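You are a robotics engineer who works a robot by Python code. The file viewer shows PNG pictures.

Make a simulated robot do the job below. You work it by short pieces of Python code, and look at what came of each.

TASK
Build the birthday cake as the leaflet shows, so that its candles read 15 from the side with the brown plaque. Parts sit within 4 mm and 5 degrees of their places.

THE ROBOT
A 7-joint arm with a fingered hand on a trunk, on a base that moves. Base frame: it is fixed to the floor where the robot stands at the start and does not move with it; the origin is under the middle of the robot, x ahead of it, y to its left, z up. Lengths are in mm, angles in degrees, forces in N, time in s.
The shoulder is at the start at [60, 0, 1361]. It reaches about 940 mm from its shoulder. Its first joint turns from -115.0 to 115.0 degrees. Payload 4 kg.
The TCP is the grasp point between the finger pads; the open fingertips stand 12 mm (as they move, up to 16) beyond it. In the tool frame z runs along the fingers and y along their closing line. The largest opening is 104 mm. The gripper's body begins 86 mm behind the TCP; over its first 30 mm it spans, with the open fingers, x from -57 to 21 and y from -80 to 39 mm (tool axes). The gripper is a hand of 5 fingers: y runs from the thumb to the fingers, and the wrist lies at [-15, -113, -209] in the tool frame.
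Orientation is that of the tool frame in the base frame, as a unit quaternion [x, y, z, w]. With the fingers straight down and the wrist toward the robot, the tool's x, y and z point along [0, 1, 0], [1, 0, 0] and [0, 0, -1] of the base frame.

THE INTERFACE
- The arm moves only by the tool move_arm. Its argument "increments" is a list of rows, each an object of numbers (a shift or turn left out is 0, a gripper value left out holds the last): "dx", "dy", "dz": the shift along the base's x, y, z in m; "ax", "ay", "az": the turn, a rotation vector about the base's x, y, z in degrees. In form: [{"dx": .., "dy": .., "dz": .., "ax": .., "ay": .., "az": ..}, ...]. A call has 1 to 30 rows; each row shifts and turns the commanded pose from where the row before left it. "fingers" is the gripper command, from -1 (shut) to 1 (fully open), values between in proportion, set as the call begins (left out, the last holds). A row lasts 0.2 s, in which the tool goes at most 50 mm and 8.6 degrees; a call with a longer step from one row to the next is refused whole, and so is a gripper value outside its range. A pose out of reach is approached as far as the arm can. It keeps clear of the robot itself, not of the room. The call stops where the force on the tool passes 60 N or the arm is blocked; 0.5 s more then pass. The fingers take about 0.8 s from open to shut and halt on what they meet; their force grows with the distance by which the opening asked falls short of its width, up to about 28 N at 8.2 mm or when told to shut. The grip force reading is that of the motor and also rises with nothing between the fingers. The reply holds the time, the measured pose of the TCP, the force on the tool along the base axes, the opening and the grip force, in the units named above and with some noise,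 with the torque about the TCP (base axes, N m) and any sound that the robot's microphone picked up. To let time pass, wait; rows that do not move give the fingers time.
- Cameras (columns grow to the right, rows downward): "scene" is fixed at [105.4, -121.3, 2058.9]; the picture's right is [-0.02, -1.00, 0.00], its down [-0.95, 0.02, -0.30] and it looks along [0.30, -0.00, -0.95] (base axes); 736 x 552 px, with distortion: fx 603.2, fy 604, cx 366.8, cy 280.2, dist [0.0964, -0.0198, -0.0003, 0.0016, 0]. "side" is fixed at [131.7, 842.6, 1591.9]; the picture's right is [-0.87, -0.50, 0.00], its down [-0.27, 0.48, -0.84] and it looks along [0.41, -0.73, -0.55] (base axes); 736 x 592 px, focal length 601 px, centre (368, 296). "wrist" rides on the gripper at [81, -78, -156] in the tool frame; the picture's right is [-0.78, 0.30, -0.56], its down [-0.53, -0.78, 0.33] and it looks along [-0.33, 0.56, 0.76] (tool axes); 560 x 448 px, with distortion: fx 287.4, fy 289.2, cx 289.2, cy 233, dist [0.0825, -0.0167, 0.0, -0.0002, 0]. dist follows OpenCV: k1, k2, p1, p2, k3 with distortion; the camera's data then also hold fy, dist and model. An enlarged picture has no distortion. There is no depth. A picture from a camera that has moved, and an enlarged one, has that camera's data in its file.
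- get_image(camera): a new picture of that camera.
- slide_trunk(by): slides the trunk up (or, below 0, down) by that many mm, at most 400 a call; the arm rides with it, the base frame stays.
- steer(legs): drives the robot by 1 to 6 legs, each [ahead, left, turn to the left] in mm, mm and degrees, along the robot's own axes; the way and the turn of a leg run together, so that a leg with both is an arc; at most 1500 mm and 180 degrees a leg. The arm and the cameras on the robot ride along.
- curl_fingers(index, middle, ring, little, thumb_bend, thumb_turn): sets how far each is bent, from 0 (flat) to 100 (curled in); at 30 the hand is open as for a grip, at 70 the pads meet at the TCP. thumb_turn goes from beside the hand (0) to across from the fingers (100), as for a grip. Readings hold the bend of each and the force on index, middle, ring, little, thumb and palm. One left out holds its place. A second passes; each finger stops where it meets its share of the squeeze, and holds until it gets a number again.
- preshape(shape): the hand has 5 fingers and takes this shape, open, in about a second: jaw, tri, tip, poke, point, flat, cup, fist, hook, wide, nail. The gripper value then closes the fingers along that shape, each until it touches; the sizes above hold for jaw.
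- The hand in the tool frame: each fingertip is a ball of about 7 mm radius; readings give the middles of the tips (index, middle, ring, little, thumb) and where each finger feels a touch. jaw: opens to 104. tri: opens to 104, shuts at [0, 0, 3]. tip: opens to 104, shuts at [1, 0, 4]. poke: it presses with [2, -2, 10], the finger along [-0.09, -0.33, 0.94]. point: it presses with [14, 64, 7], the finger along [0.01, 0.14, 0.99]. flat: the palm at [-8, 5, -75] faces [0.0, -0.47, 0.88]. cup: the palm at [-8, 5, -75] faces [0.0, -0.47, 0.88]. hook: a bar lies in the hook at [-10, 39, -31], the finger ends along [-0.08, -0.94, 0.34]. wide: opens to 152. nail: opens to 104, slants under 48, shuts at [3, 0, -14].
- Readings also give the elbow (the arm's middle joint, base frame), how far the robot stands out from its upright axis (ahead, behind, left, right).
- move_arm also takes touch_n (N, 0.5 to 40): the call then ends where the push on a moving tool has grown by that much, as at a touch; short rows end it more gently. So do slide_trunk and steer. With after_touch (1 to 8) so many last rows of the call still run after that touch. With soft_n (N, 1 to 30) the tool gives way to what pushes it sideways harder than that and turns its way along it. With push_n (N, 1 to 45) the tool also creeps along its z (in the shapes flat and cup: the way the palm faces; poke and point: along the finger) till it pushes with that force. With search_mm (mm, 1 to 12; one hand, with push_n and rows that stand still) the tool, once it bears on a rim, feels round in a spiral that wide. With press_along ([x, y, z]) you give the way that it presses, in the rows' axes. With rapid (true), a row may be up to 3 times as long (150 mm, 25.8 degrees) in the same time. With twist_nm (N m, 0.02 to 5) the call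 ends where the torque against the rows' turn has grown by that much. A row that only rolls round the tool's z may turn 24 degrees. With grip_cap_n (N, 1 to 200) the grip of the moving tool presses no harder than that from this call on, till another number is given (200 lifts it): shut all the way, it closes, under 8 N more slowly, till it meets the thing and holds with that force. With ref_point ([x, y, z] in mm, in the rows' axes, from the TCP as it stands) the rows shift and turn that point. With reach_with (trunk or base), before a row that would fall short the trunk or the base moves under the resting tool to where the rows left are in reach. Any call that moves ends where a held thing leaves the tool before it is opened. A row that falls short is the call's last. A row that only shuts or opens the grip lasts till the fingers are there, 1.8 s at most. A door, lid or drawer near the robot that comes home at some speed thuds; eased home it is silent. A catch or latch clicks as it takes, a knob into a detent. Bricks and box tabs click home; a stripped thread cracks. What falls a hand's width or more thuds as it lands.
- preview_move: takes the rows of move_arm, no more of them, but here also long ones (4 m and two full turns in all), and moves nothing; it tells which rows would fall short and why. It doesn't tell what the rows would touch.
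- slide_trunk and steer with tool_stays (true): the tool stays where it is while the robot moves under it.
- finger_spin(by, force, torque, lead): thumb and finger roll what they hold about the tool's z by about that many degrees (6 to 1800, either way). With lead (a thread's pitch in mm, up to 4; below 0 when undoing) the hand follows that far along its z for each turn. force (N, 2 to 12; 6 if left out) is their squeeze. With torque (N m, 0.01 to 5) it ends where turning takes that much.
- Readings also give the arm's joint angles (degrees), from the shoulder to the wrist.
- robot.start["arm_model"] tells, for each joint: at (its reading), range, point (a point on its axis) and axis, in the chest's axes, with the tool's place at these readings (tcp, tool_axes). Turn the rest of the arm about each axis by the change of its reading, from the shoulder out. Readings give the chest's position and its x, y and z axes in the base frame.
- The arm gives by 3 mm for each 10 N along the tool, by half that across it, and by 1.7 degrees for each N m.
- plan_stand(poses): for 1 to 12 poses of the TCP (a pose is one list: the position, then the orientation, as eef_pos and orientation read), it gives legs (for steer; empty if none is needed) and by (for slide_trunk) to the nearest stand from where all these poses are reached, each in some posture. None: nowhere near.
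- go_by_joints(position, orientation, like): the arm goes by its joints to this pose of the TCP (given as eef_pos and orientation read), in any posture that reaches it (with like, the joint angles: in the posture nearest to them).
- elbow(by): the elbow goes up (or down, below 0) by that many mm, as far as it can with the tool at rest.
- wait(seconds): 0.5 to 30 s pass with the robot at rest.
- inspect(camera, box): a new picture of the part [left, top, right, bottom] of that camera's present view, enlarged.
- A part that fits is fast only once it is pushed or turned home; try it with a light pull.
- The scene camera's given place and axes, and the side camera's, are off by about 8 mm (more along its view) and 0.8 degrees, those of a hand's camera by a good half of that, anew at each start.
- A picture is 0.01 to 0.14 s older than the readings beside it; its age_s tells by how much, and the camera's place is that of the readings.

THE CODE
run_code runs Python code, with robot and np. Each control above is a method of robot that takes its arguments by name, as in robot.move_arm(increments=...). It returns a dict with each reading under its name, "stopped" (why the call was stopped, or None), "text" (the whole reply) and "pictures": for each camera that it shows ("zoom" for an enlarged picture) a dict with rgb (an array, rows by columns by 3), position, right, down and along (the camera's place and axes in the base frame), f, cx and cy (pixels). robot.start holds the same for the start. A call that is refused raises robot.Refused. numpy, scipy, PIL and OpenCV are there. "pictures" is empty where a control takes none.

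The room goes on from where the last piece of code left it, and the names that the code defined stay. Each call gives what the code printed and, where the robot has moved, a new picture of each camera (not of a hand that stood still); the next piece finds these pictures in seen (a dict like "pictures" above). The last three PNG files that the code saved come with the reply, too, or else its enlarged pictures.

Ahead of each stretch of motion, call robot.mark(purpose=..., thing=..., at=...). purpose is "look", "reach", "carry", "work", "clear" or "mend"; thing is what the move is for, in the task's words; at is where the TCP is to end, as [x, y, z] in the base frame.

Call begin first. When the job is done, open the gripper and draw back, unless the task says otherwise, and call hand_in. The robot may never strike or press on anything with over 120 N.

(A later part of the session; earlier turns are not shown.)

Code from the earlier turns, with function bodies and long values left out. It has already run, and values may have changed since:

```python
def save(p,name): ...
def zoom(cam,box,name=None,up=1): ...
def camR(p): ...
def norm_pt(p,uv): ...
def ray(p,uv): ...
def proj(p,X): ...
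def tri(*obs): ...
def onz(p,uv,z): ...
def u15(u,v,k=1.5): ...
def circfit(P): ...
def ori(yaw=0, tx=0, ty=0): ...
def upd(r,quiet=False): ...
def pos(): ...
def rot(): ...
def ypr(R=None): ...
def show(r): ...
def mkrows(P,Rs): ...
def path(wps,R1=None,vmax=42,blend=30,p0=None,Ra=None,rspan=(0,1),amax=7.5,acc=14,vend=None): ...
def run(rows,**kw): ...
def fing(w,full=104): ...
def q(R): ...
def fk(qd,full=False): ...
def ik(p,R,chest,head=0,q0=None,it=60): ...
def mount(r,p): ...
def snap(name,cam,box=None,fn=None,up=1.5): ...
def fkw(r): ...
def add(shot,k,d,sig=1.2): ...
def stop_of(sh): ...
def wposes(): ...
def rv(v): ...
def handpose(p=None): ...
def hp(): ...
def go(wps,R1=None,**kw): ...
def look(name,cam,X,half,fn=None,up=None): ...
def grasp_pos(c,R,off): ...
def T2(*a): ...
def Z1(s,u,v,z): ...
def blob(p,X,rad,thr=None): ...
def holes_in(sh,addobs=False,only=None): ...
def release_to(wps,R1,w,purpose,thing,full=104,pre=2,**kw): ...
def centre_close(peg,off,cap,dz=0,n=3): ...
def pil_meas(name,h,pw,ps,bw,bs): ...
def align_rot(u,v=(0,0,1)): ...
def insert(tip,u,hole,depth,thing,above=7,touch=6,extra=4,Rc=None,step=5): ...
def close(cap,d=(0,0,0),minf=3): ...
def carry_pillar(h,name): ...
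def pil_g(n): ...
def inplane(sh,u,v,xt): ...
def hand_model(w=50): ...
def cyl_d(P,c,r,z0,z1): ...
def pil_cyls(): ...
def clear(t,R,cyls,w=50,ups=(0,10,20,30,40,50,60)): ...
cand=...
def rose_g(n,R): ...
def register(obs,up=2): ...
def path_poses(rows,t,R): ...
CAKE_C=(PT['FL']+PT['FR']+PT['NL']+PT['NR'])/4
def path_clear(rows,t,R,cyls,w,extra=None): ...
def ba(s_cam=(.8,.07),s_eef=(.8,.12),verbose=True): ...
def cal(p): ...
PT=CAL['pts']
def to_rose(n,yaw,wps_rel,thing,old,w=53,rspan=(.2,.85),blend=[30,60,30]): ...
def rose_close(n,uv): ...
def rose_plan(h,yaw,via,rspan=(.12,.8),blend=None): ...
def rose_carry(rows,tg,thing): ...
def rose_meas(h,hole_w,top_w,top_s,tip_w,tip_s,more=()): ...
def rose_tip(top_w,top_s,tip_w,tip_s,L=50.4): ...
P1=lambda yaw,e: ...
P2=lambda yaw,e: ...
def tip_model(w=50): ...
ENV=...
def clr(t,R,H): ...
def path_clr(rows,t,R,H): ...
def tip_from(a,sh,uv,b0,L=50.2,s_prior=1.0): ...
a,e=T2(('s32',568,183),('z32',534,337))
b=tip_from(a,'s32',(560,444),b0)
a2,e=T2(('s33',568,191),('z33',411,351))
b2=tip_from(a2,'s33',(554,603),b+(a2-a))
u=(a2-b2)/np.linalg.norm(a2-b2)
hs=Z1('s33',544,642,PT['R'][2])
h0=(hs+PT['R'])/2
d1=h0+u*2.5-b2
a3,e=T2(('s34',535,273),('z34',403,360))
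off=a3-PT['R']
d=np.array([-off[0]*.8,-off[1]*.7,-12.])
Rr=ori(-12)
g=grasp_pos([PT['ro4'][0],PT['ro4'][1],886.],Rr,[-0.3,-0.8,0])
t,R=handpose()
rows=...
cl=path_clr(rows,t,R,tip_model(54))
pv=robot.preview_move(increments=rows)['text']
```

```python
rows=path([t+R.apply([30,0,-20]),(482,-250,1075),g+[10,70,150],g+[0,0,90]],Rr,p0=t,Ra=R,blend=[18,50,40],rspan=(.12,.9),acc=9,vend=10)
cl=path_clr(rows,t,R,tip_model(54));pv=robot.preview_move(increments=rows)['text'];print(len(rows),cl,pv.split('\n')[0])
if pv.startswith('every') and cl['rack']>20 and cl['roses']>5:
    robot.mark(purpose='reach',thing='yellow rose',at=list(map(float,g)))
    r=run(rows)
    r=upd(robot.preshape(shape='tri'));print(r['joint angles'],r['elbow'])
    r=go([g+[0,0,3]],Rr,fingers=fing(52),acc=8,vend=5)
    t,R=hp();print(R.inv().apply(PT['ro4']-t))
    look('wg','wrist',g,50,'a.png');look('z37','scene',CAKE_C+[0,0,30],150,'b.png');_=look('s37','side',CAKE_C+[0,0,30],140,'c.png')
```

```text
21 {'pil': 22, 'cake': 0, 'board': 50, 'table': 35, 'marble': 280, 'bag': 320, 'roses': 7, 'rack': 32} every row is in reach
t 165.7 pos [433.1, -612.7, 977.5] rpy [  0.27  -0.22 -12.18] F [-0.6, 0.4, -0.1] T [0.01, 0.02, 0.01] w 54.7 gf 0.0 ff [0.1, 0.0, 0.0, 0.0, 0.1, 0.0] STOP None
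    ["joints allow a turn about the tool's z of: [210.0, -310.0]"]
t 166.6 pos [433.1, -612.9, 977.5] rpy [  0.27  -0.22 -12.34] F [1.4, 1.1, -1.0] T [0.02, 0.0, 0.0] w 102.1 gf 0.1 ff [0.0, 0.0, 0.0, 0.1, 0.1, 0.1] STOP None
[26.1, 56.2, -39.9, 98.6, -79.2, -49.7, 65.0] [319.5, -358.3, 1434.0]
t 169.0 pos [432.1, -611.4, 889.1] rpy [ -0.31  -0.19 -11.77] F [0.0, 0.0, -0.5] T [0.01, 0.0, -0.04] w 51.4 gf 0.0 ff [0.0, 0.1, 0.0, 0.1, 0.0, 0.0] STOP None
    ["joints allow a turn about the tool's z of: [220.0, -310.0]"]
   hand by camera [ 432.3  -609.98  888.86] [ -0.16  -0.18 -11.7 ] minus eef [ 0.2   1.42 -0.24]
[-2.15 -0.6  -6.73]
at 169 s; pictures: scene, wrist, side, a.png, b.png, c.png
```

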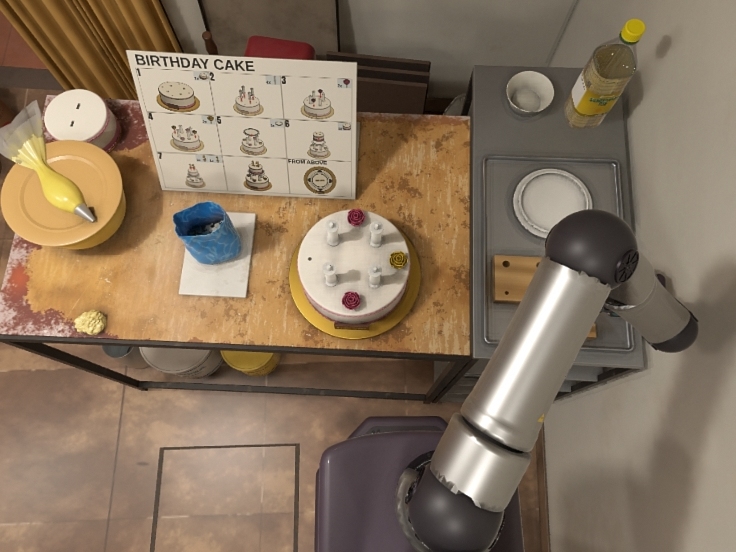

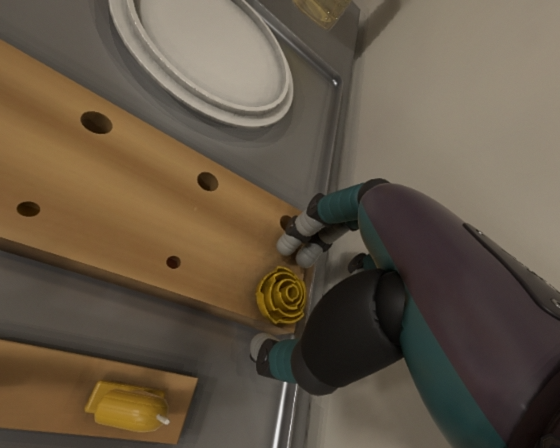

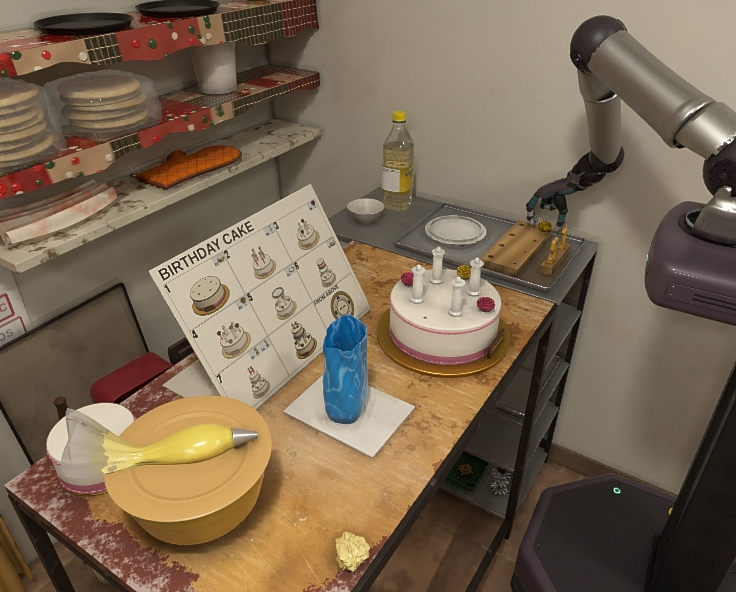

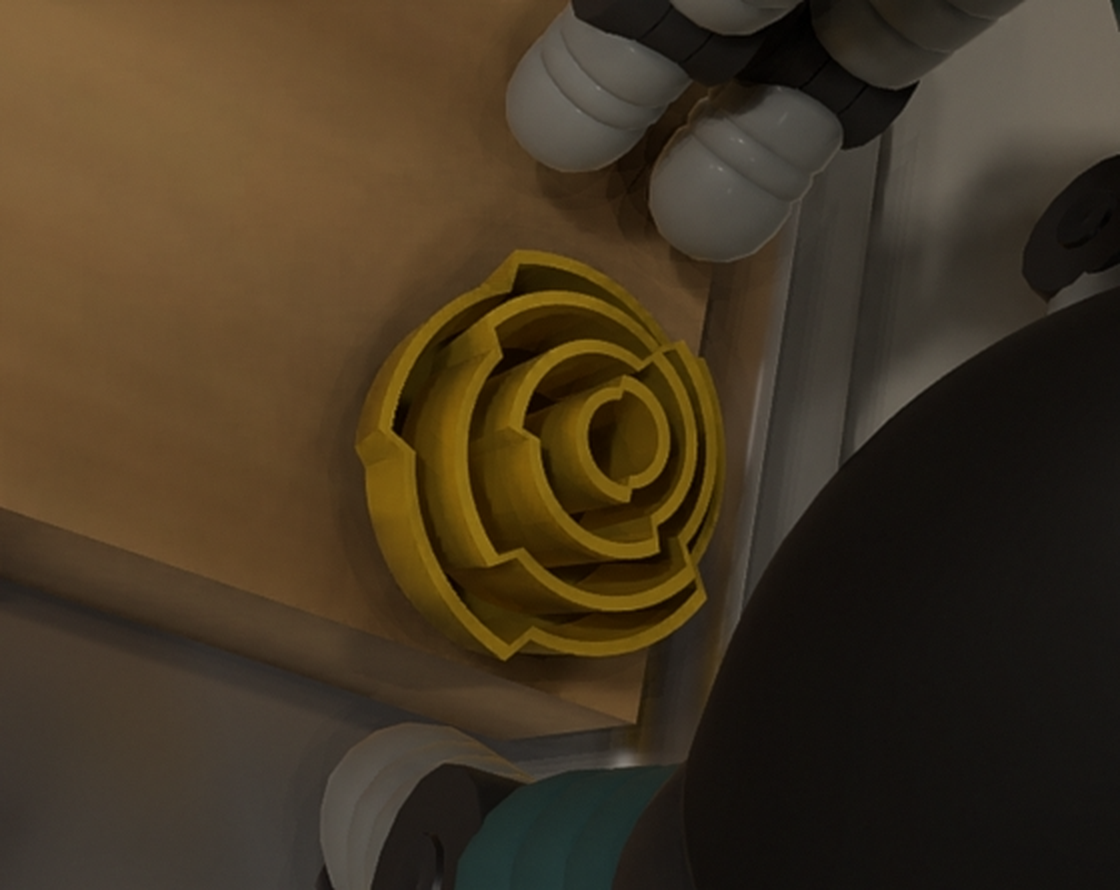

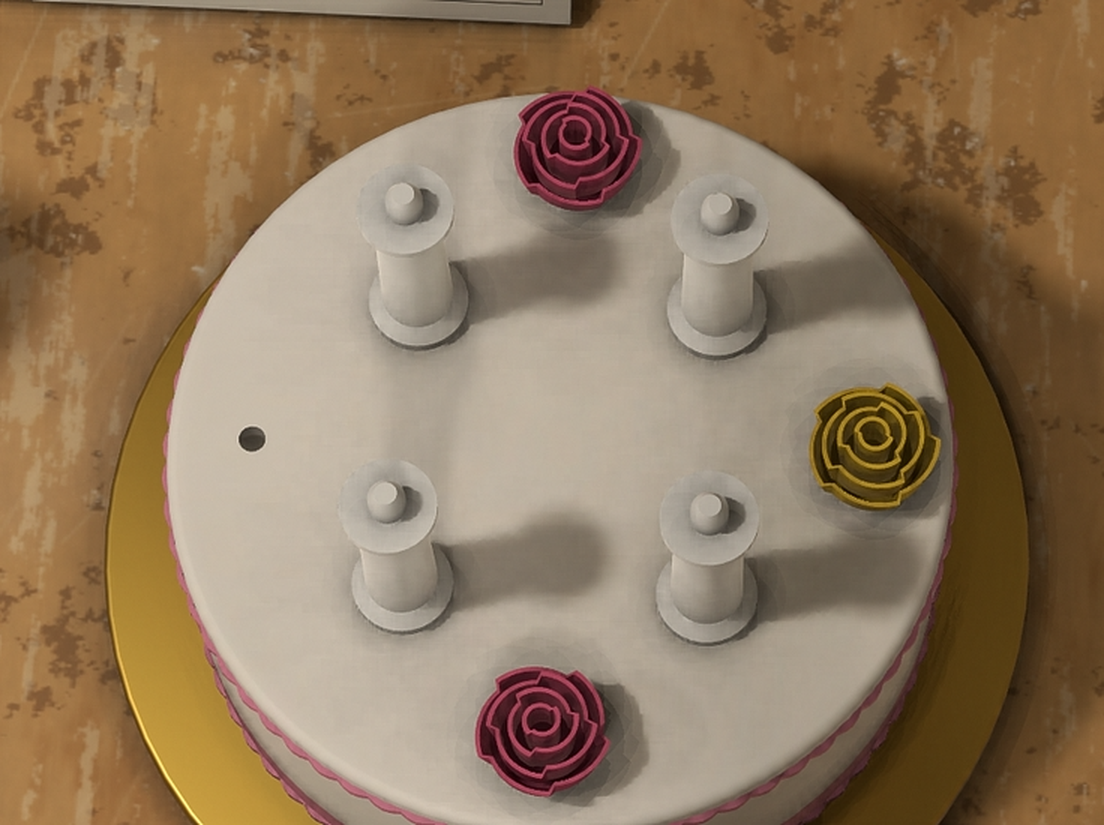

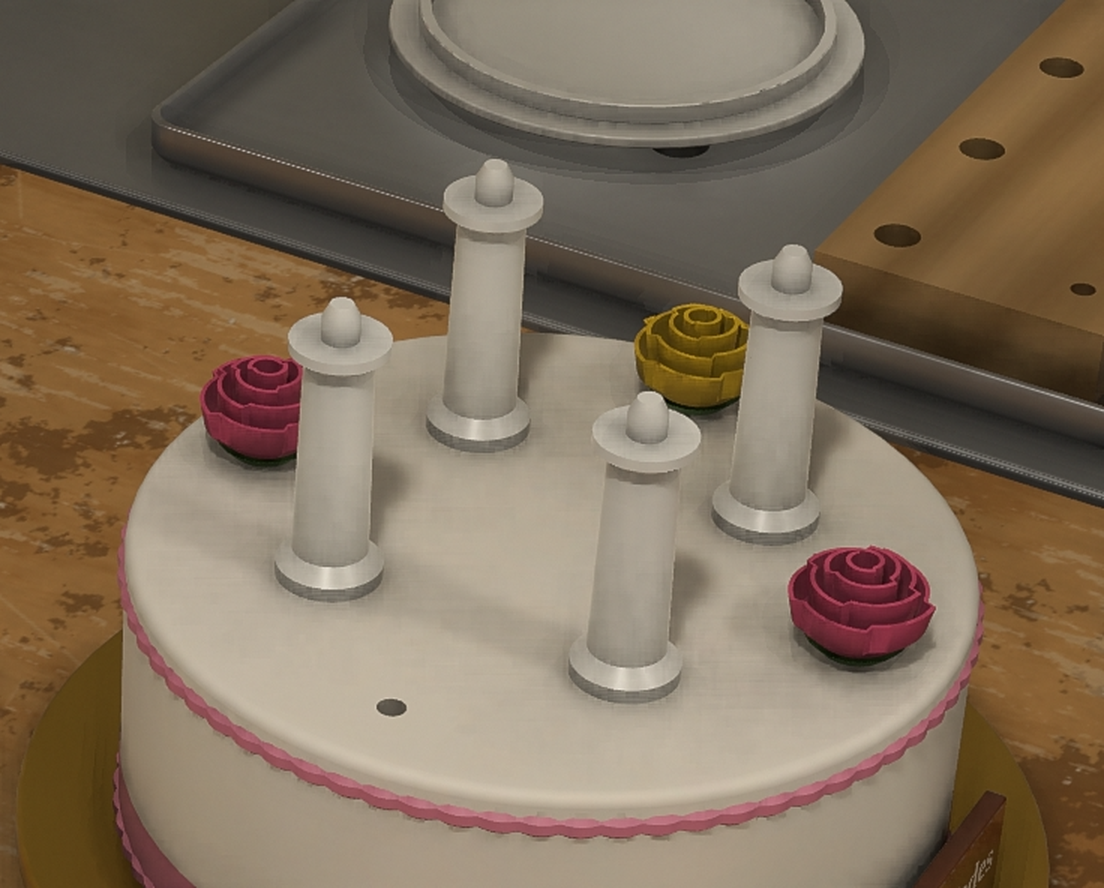

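```python
for n,zz,ss in (('F',(575,131),(267,366)),('R',(871,431),(704,315)),('N',(540,720),(866,559)),('FL',(402,195),(342,302)),('FR',(719,204),(495,163)),('NL',(385,493),(648,397)),('NR',(708,504),(794,249))):
    X,e=T2(('z37',*zz),('s37',*ss));print(n,X-PT[n],e[0].round(2))
OBST=pil_cyls()+[(CAKE_C,110,840,934)]+cand+[(PT[k],18,936,963) for k in 'FRN']
t,R=handpose();e=R.inv().apply(Z1('wg',624,438,PT['ro4'][2])-t);print('rose in tool',e)
r=close(11,R.apply([e[0]+.3,e[1]+.8,e[2]+10.]))
rows,tg,ok=rose_plan('L',86,[(-20,-300,92),(0,2,92)],blend=[50,80,50],rspan=(.15,.78))
if ok and r['finger forces'][4]>2: r=rose_carry(rows,tg,'yellow rose');_=look('zh','scene',tg+[0,0,-20],70,'c.png')
```

```text
F [-0.62 -0.83 25.92] 0.09
R [-0.83  0.37 26.78] 0.55
N [ 0.47  0.45 26.4 ] 0.06
FL [-0.28 -0.13 80.41] 0.16
FR [ 0.48  0.23 80.52] 0.1
NL [ 0.69 -0.62 80.06] 0.09
NR [ 0.66 -0.1  80.58] 0.2
rose in tool [-2.   -0.16 -6.73]
t 170.8 pos [431.4, -611.9, 885.5] rpy [ -0.31  -0.19 -11.77] F [0.5, 0.7, -0.3] T [-0.01, 0.02, -0.02] w 24.8 gf 7.5 ff [3.3, 4.2, 0.0, 0.1, 7.2, 0.0] STOP None
    ['mean force: [0.09, 0.01, 0.18]', 'touch: [[6.7, 14.3, 3.4], [-6.6, 14.7, 3.5], -, -, [0.5, -16.4, 1.9]]', "joints allow a turn about the tool's z of: [220.0, -310.0]"]
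[[8.7, 18.8, 4.2], [-9.4, 20.2, 4.0], [-25.5, -6.7, -60.4], [-36.4, -7.2, -65.5], [-0.6, -22.8, 3.2]]
25 [ 42.  43.  47.  49.  53.  60.  77.  82.  93. 114. 141. 138. 113.  91.  78.  54.  42.  43.  44.  41.  42.  31.  24.  19.  14.] every row is in reach
t 177.1 pos [499.1, -14.6, 989.1] rpy [-0.12  0.22 85.76] F [0.4, 0.0, 0.6] T [0.0, -0.04, -0.01] w 25.8 gf 11.1 ff [5.0, 5.1, 0.1, 0.0, 9.9, 0.0] STOP None
    ['touch: [[7.0, 14.2, 3.3], [-6.7, 15.1, 2.7], -, -, [0.3, -17.3, 1.8]]', "joints allow a turn about the tool's z of: [260.0, -280.0]"]
[-26.6, 47.8, -18.1, 98.5, -106.4, -50.2, 51.7]
   hand by camera [498.75 -14.19 989.14] [-0.15  0.18 85.86] minus eef [-0.35  0.41  0.04]
at 177 s; pictures: scene, wrist, side, a.png, b.png, c.png
```

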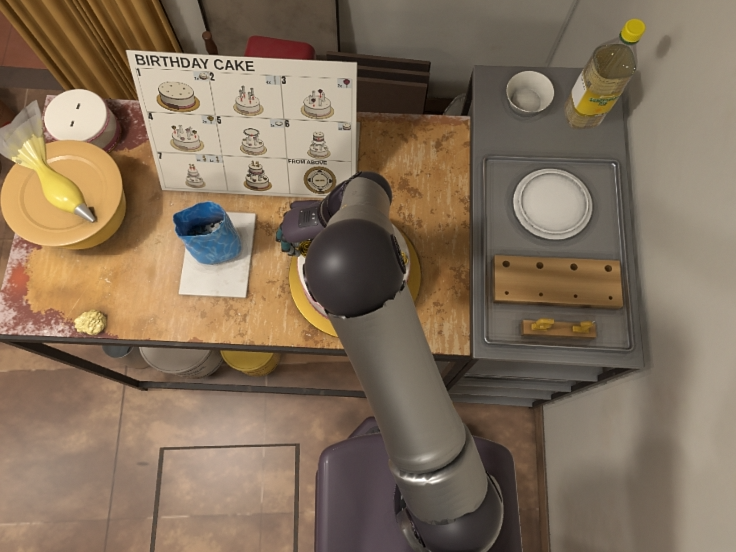

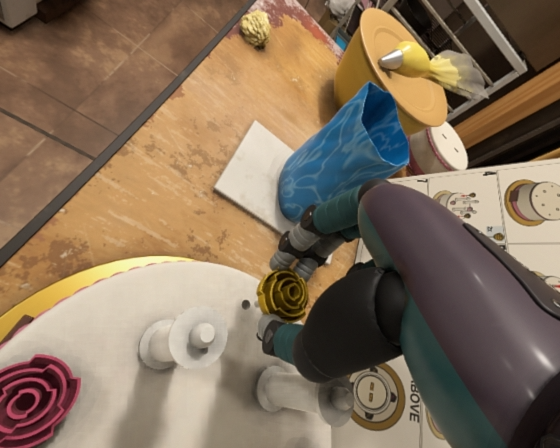

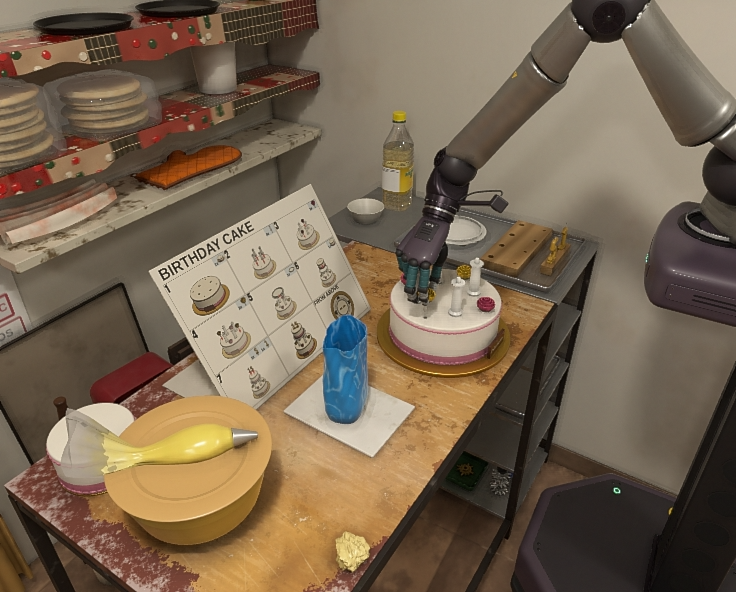

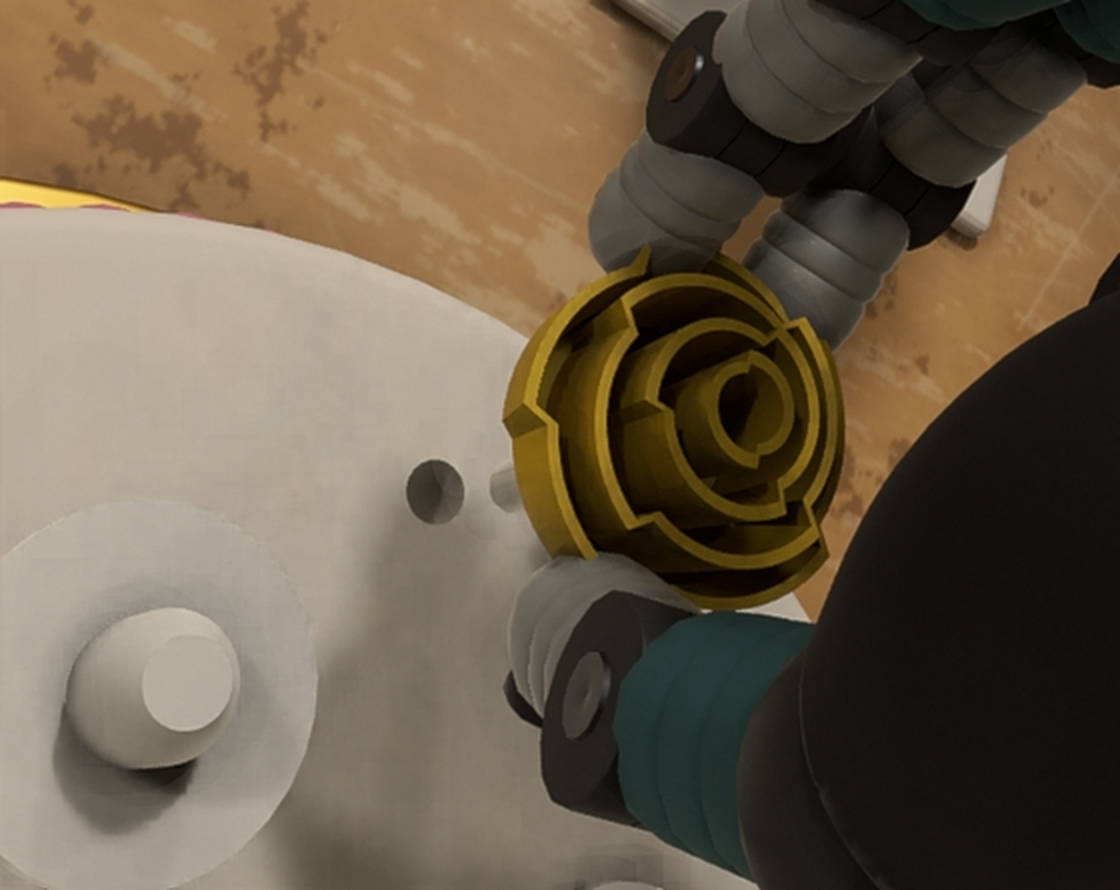

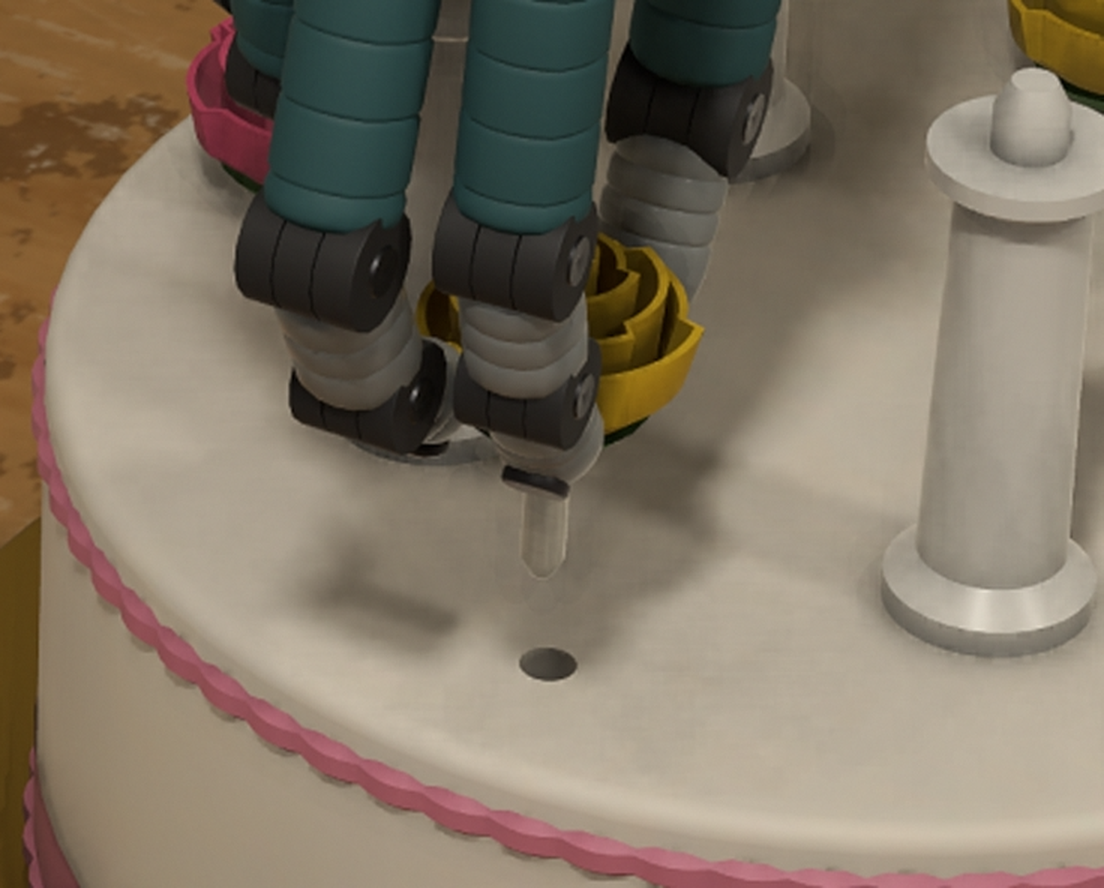

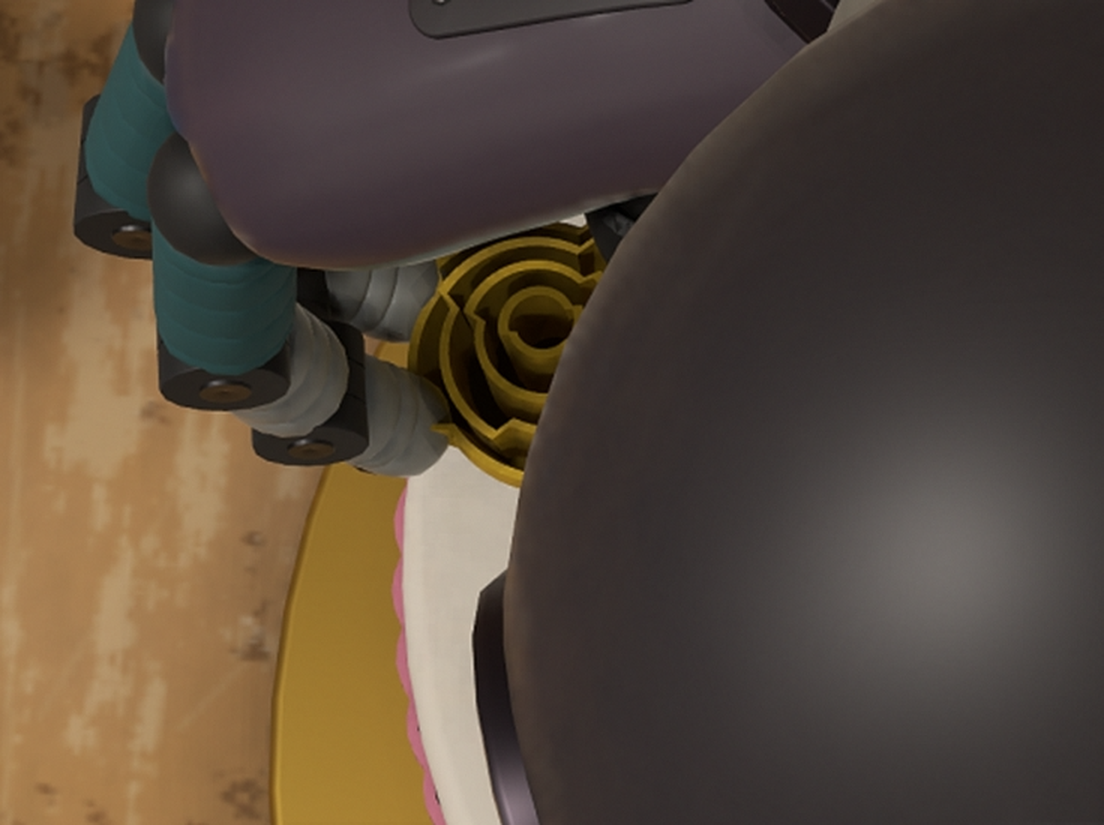

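```python
register([('wh',PT['L'],(435.5,492))]);t,R=hp()
a,e=T2(('wh',751,409),('zh',540,320));b,e2=T2(('wh',504,489),('sh',541,573));u=(a-b)/np.linalg.norm(a-b)
print(a,e,b,e2,'lean',np.degrees(u[:2]),'len',np.linalg.norm(a-b));print('tool',R.inv().apply(a-t),R.inv().apply(b-t),'tip-hole',b-PT['L'])
d=PT['L']+[0,0,3.5]-b
robot.mark(purpose='work',thing='yellow rose',at=list(map(float,t+d+[0,0,-27])))
r=run([dict(dx=d[0]/2000,dy=d[1]/2000,dz=d[2]/3000)]*2+[dict(dz=d[2]/3000)])
t,R=hp();look('wh','wrist',PT['L']+[0,0,12],40,'a.png');_=look('sh','side',PT['L']+[0,0,12],45,'b.png')
```

```text
hand shift [0.15 0.09 0.06] prior [ 0.16 -0.18 -0.02] res [np.float64(0.03)]
   hand by camera [498.89 -14.11 989.2 ] [-0.15  0.18 85.86] minus eef [-0.21  0.49  0.1 ]
[500.53 -14.38 998.06] [0.04 0.04] [500.22 -15.07 949.29] [0.21 0.21] lean [0.37 0.81] len 48.77632813552752
tool [-1.67 -0.19 -8.86] [-1.28 -0.74 39.91] tip-hole [ 2.17 -0.73 13.39]
t 178.1 pos [495.6, -14.2, 979.9] rpy [-0.12  0.22 85.76] F [-0.8, 0.5, -0.2] T [-0.05, -0.02, 0.02] w 25.8 gf 11.2 ff [4.9, 5.0, 0.1, 0.0, 9.9, 0.1] STOP None
    ['touch: [[7.9, 14.0, 2.6], [-7.2, 14.8, 3.1], -, -, [0.6, -17.6, 2.7]]', "joints allow a turn about the tool's z of: [260.0, -280.0]"]
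   hand by camera [496.07 -13.65 980.13] [-0.13  0.17 85.79] minus eef [0.47 0.55 0.23]
at 178 s; pictures: scene, wrist, side, a.png, b.png
```

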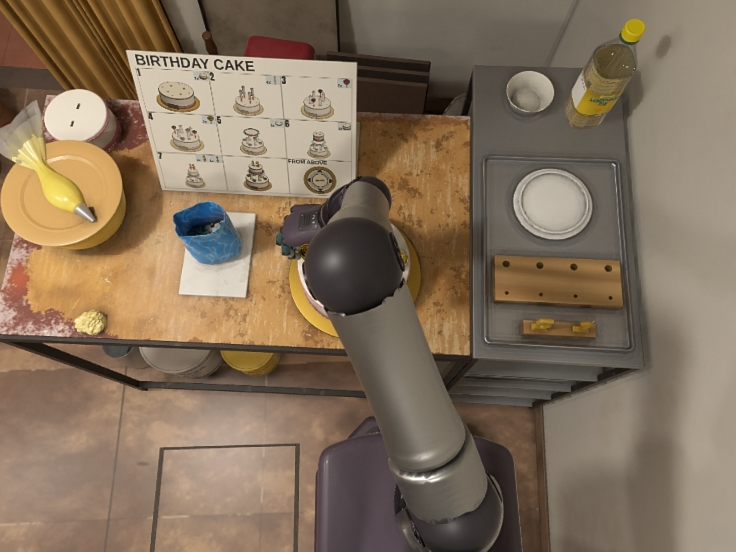

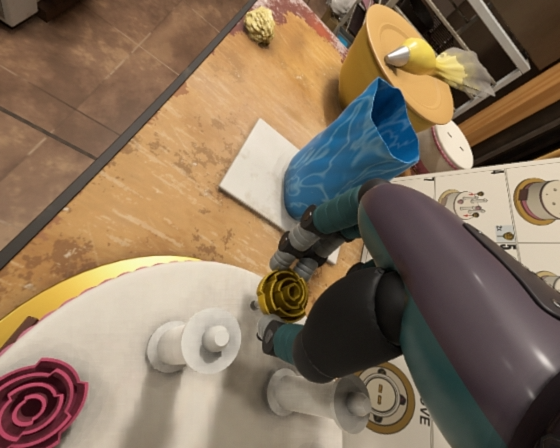

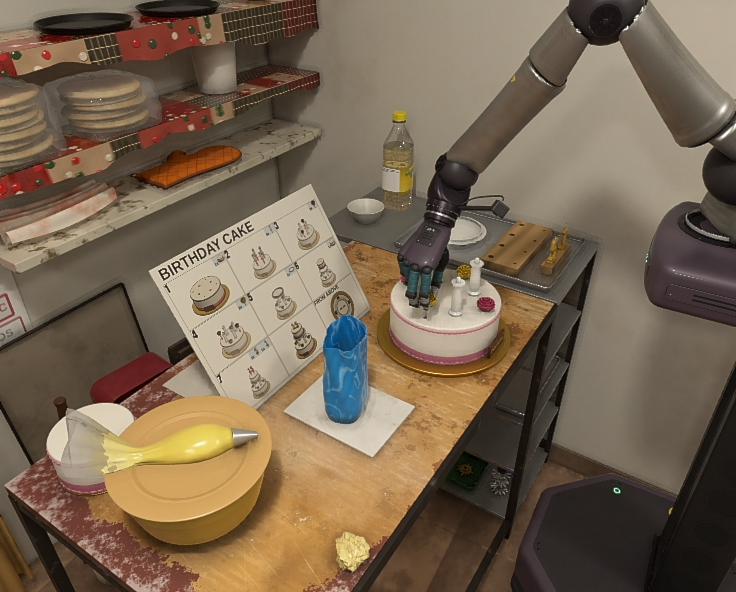

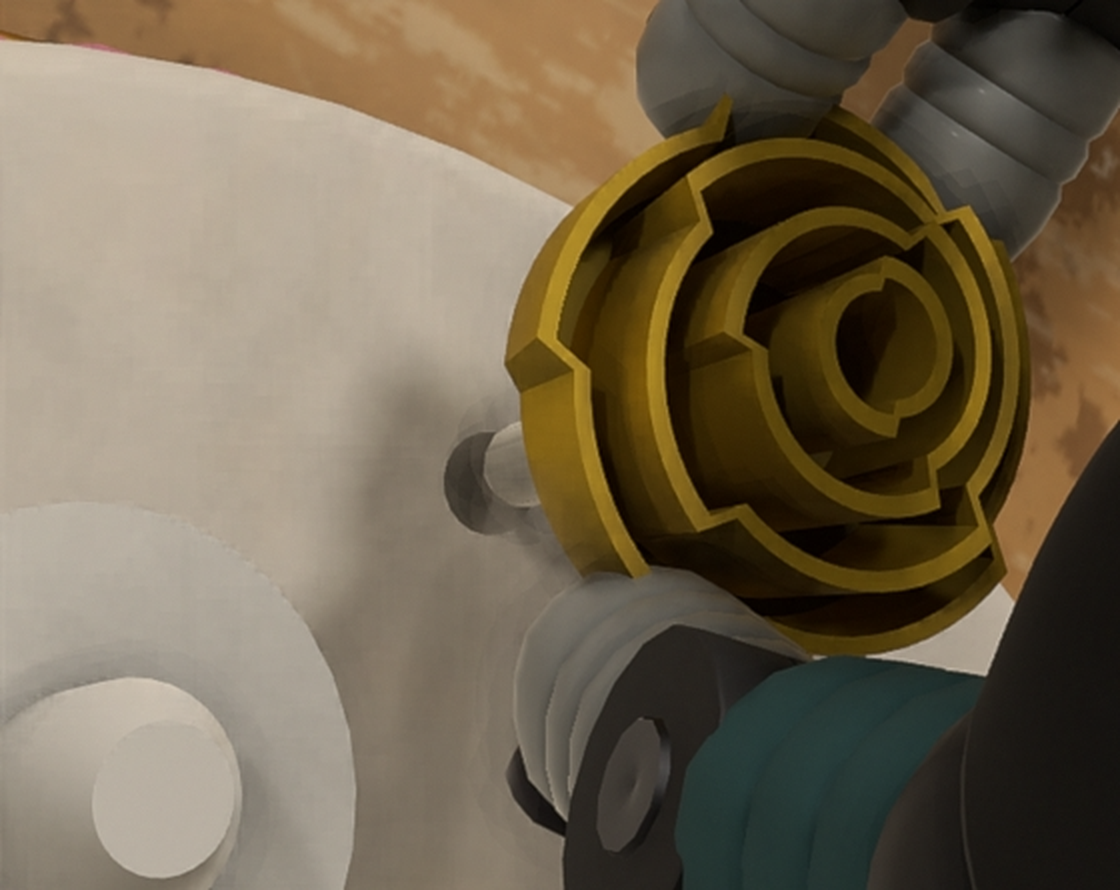

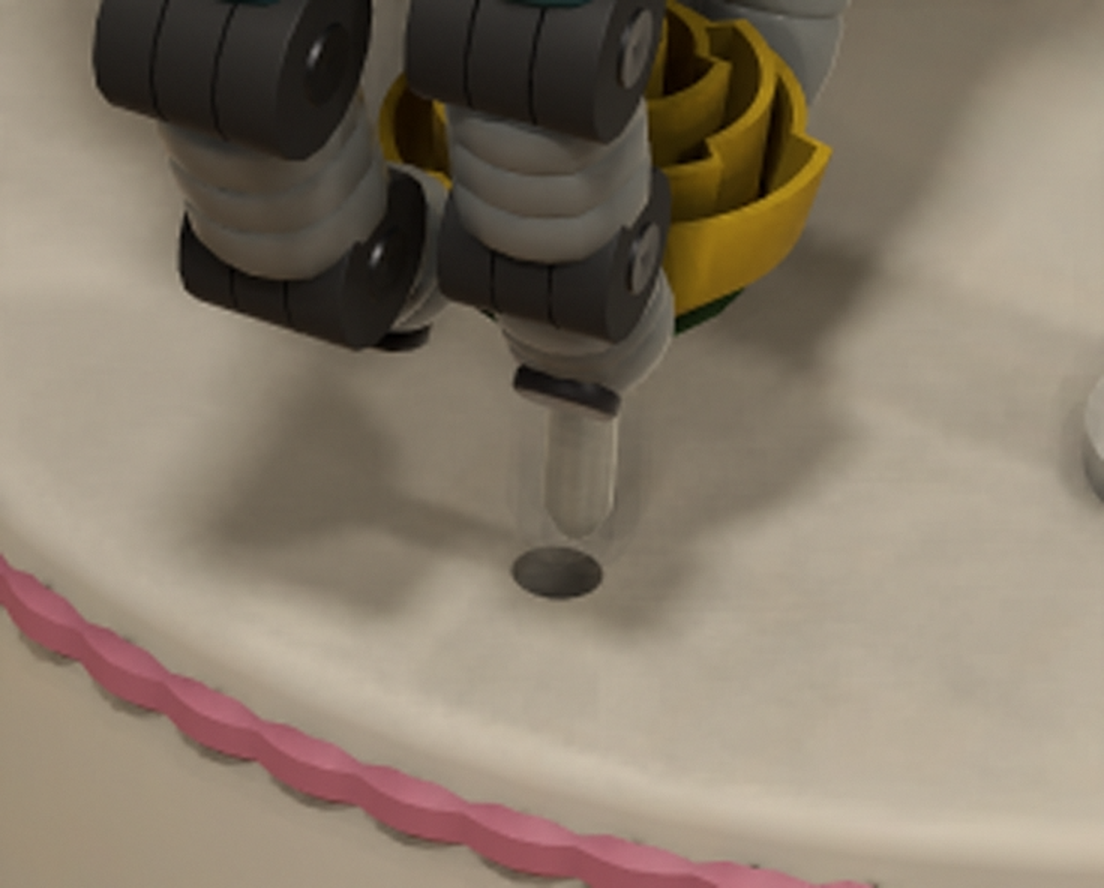

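```python
register([('wh',PT['L'],(486,482))]);t,R=hp()
hs=Z1('sh',557,573,PT['L'][2]);print(hs-PT['L'])
for uv in ((492,471),(500,469),(508,467)):
    b,e2=T2(('wh',*uv),('sh',578,532));print(b-PT['L'],e2)
b,e2=T2(('wh',497,470),('sh',578,532));d=PT['L']-b
rows=[dict(dx=d[0]/1000,dy=d[1]/1000,dz=-.001),{}]+[dict(dz=-.0025)]*3
r=run(rows,touch_n=1.5)
t,R=hp();look('wh','wrist',PT['L']+[0,0,12],40,'a.png');_=look('sh','side',PT['L']+[0,0,12],45,'b.png')
```

```text
hand shift [-0.19  0.29  0.08] prior [-0.21 -0.25 -0.1 ] res [np.float64(0.05)]
   hand by camera [495.88 -13.36 980.21] [-0.13  0.17 85.79] minus eef [0.28 0.84 0.31]
[-0.09  0.01  0.  ]
[-1.6  -0.49  4.31] [0.08 0.08]
[-1.45 -0.25  4.59] [0.19 0.19]
[-1.3  -0.02  4.87] [0.46 0.46]
t 179.5 pos [496.7, -13.8, 971.0] rpy [-0.12  0.22 85.76] F [-0.2, 0.3, -0.2] T [0.0, 0.05, 0.02] w 25.8 gf 10.8 ff [4.6, 5.8, 0.1, 0.0, 10.2, 0.0] STOP None
    ['touch: [[6.4, 13.6, 2.7], [-7.5, 15.8, 2.8], -, -, [-1.5, -16.6, 2.3]]', "joints allow a turn about the tool's z of: [260.0, -280.0]"]
   hand by camera [497.27 -12.77 970.57] [-0.08  0.16 85.69] minus eef [ 0.57  1.03 -0.43]
at 180 s; pictures: scene, wrist, side, a.png, b.png
```

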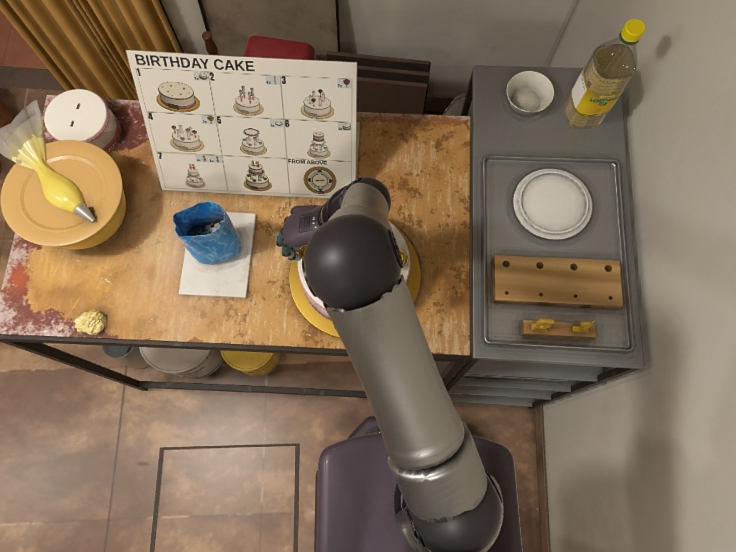

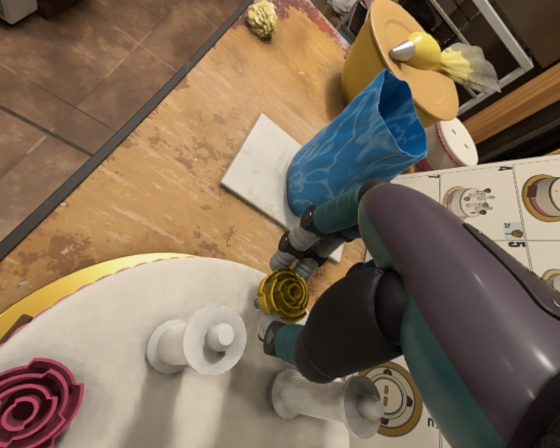

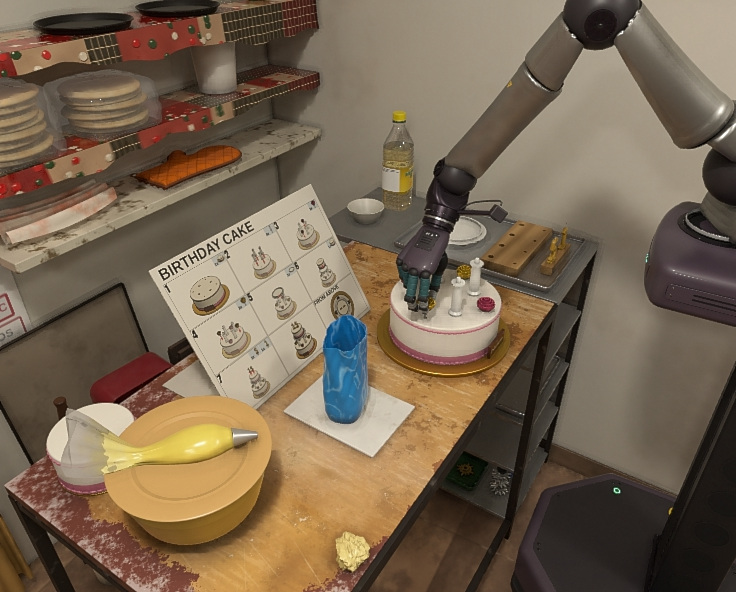

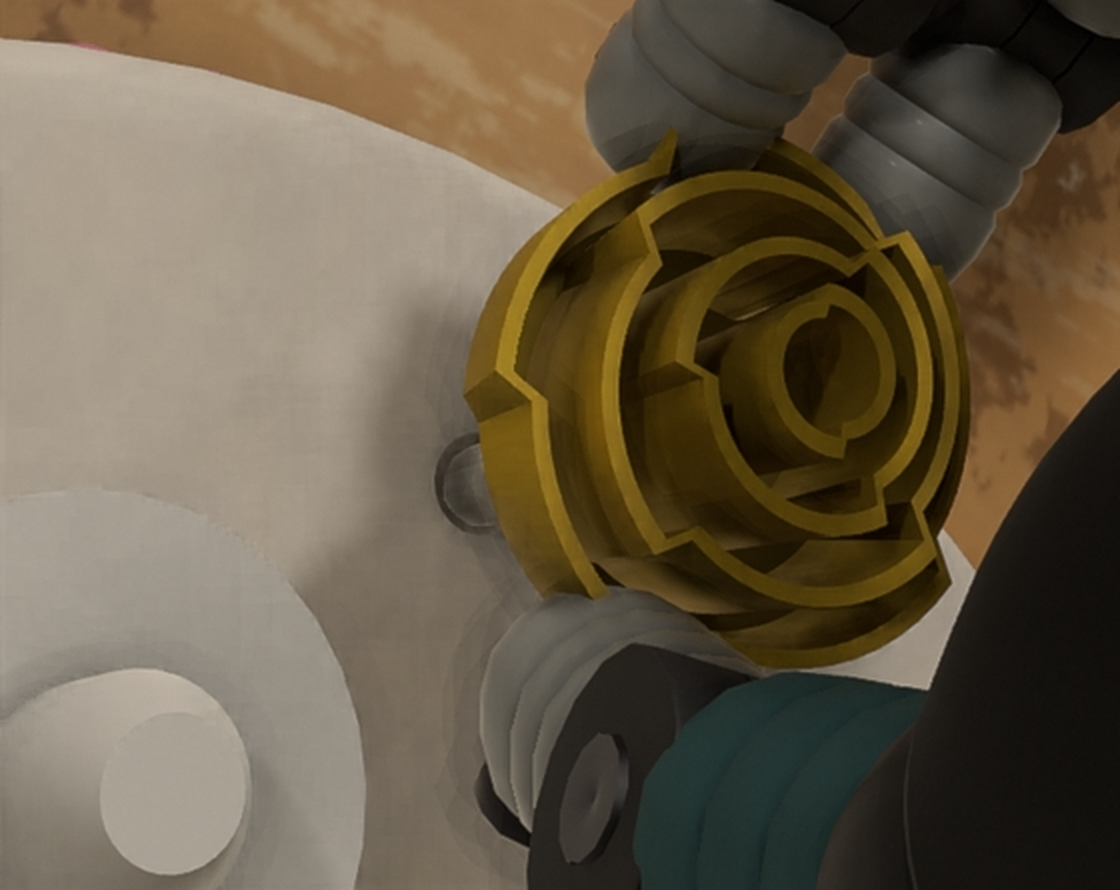

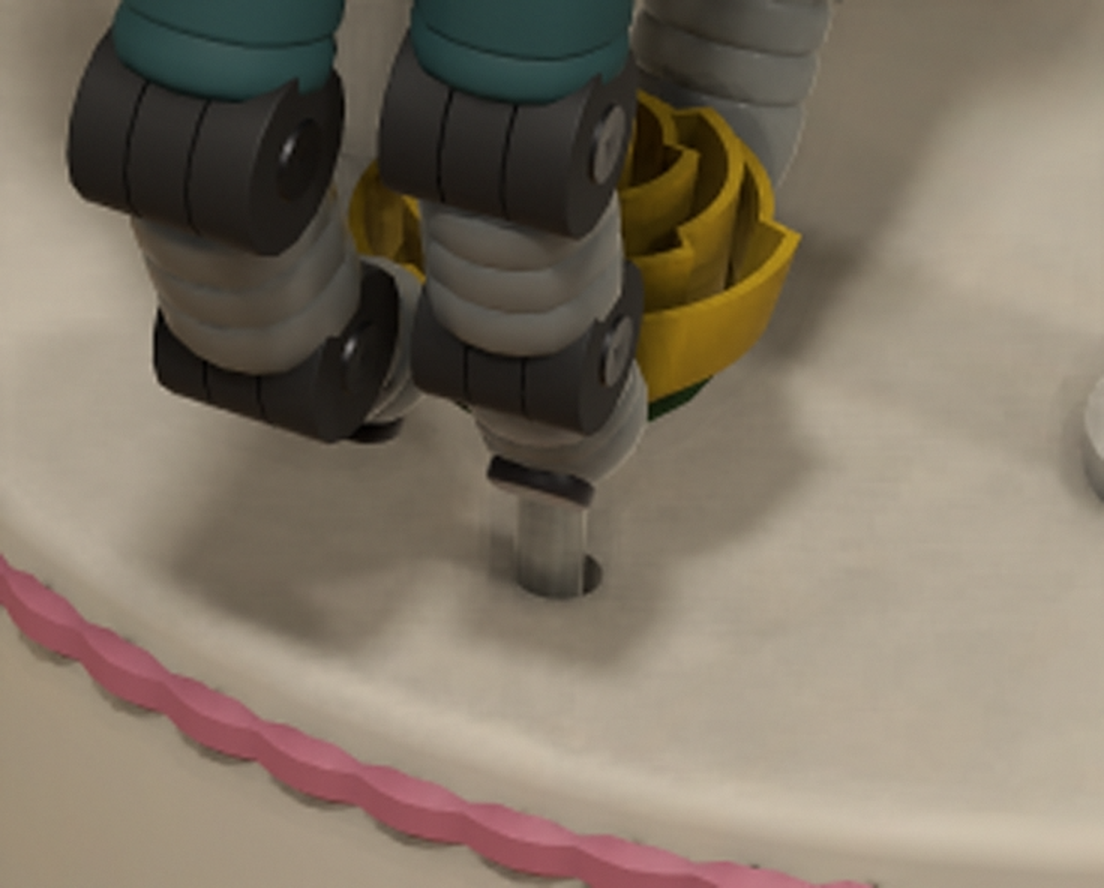

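```python
r=run([dict(dx=-.0004,dy=-.0002,dz=-.004)]+[dict(dz=-.0036)]*5,touch_n=3)
t,R=hp();_=look('sh','side',PT['L']+[0,0,12],45,'a.png')
PLC=np.array([643,-524,858.])
look('zP','scene',PLC,105,'b.png');look('sP','side',PLC,100,'c.png');look('sPf','side',PLC+[-38,45,-10],35)
```

```text
t 181.6 pos [498.2, -14.5, 951.1] rpy [-0.12  0.22 85.76] F [0.2, 0.3, 1.1] T [0.04, -0.01, 0.01] w 26.0 gf 11.0 ff [5.1, 5.6, 0.1, 0.0, 10.4, 0.0] STOP stopped in row 6: the force on the tool changed by as much as was asked; the commanded pose now lies on the row's line, as far along as the tool got
    ['touch: [[6.9, 13.9, 3.6], [-7.4, 14.9, 3.5], -, -, [-0.8, -16.4, 1.9]]', "joints allow a turn about the tool's z of: [260.0, -280.0]", "stopped in row 6: the force on the tool changed by as much as was asked; the commanded pose now lies on the row's line, as far along as the tool got"]
   hand by camera [496.66 -13.81 950.26] [-0.17  0.27 85.81] minus eef [-1.54  0.69 -0.84]
at 182 s; pictures: scene, wrist, side, a.png, b.png, c.png
```

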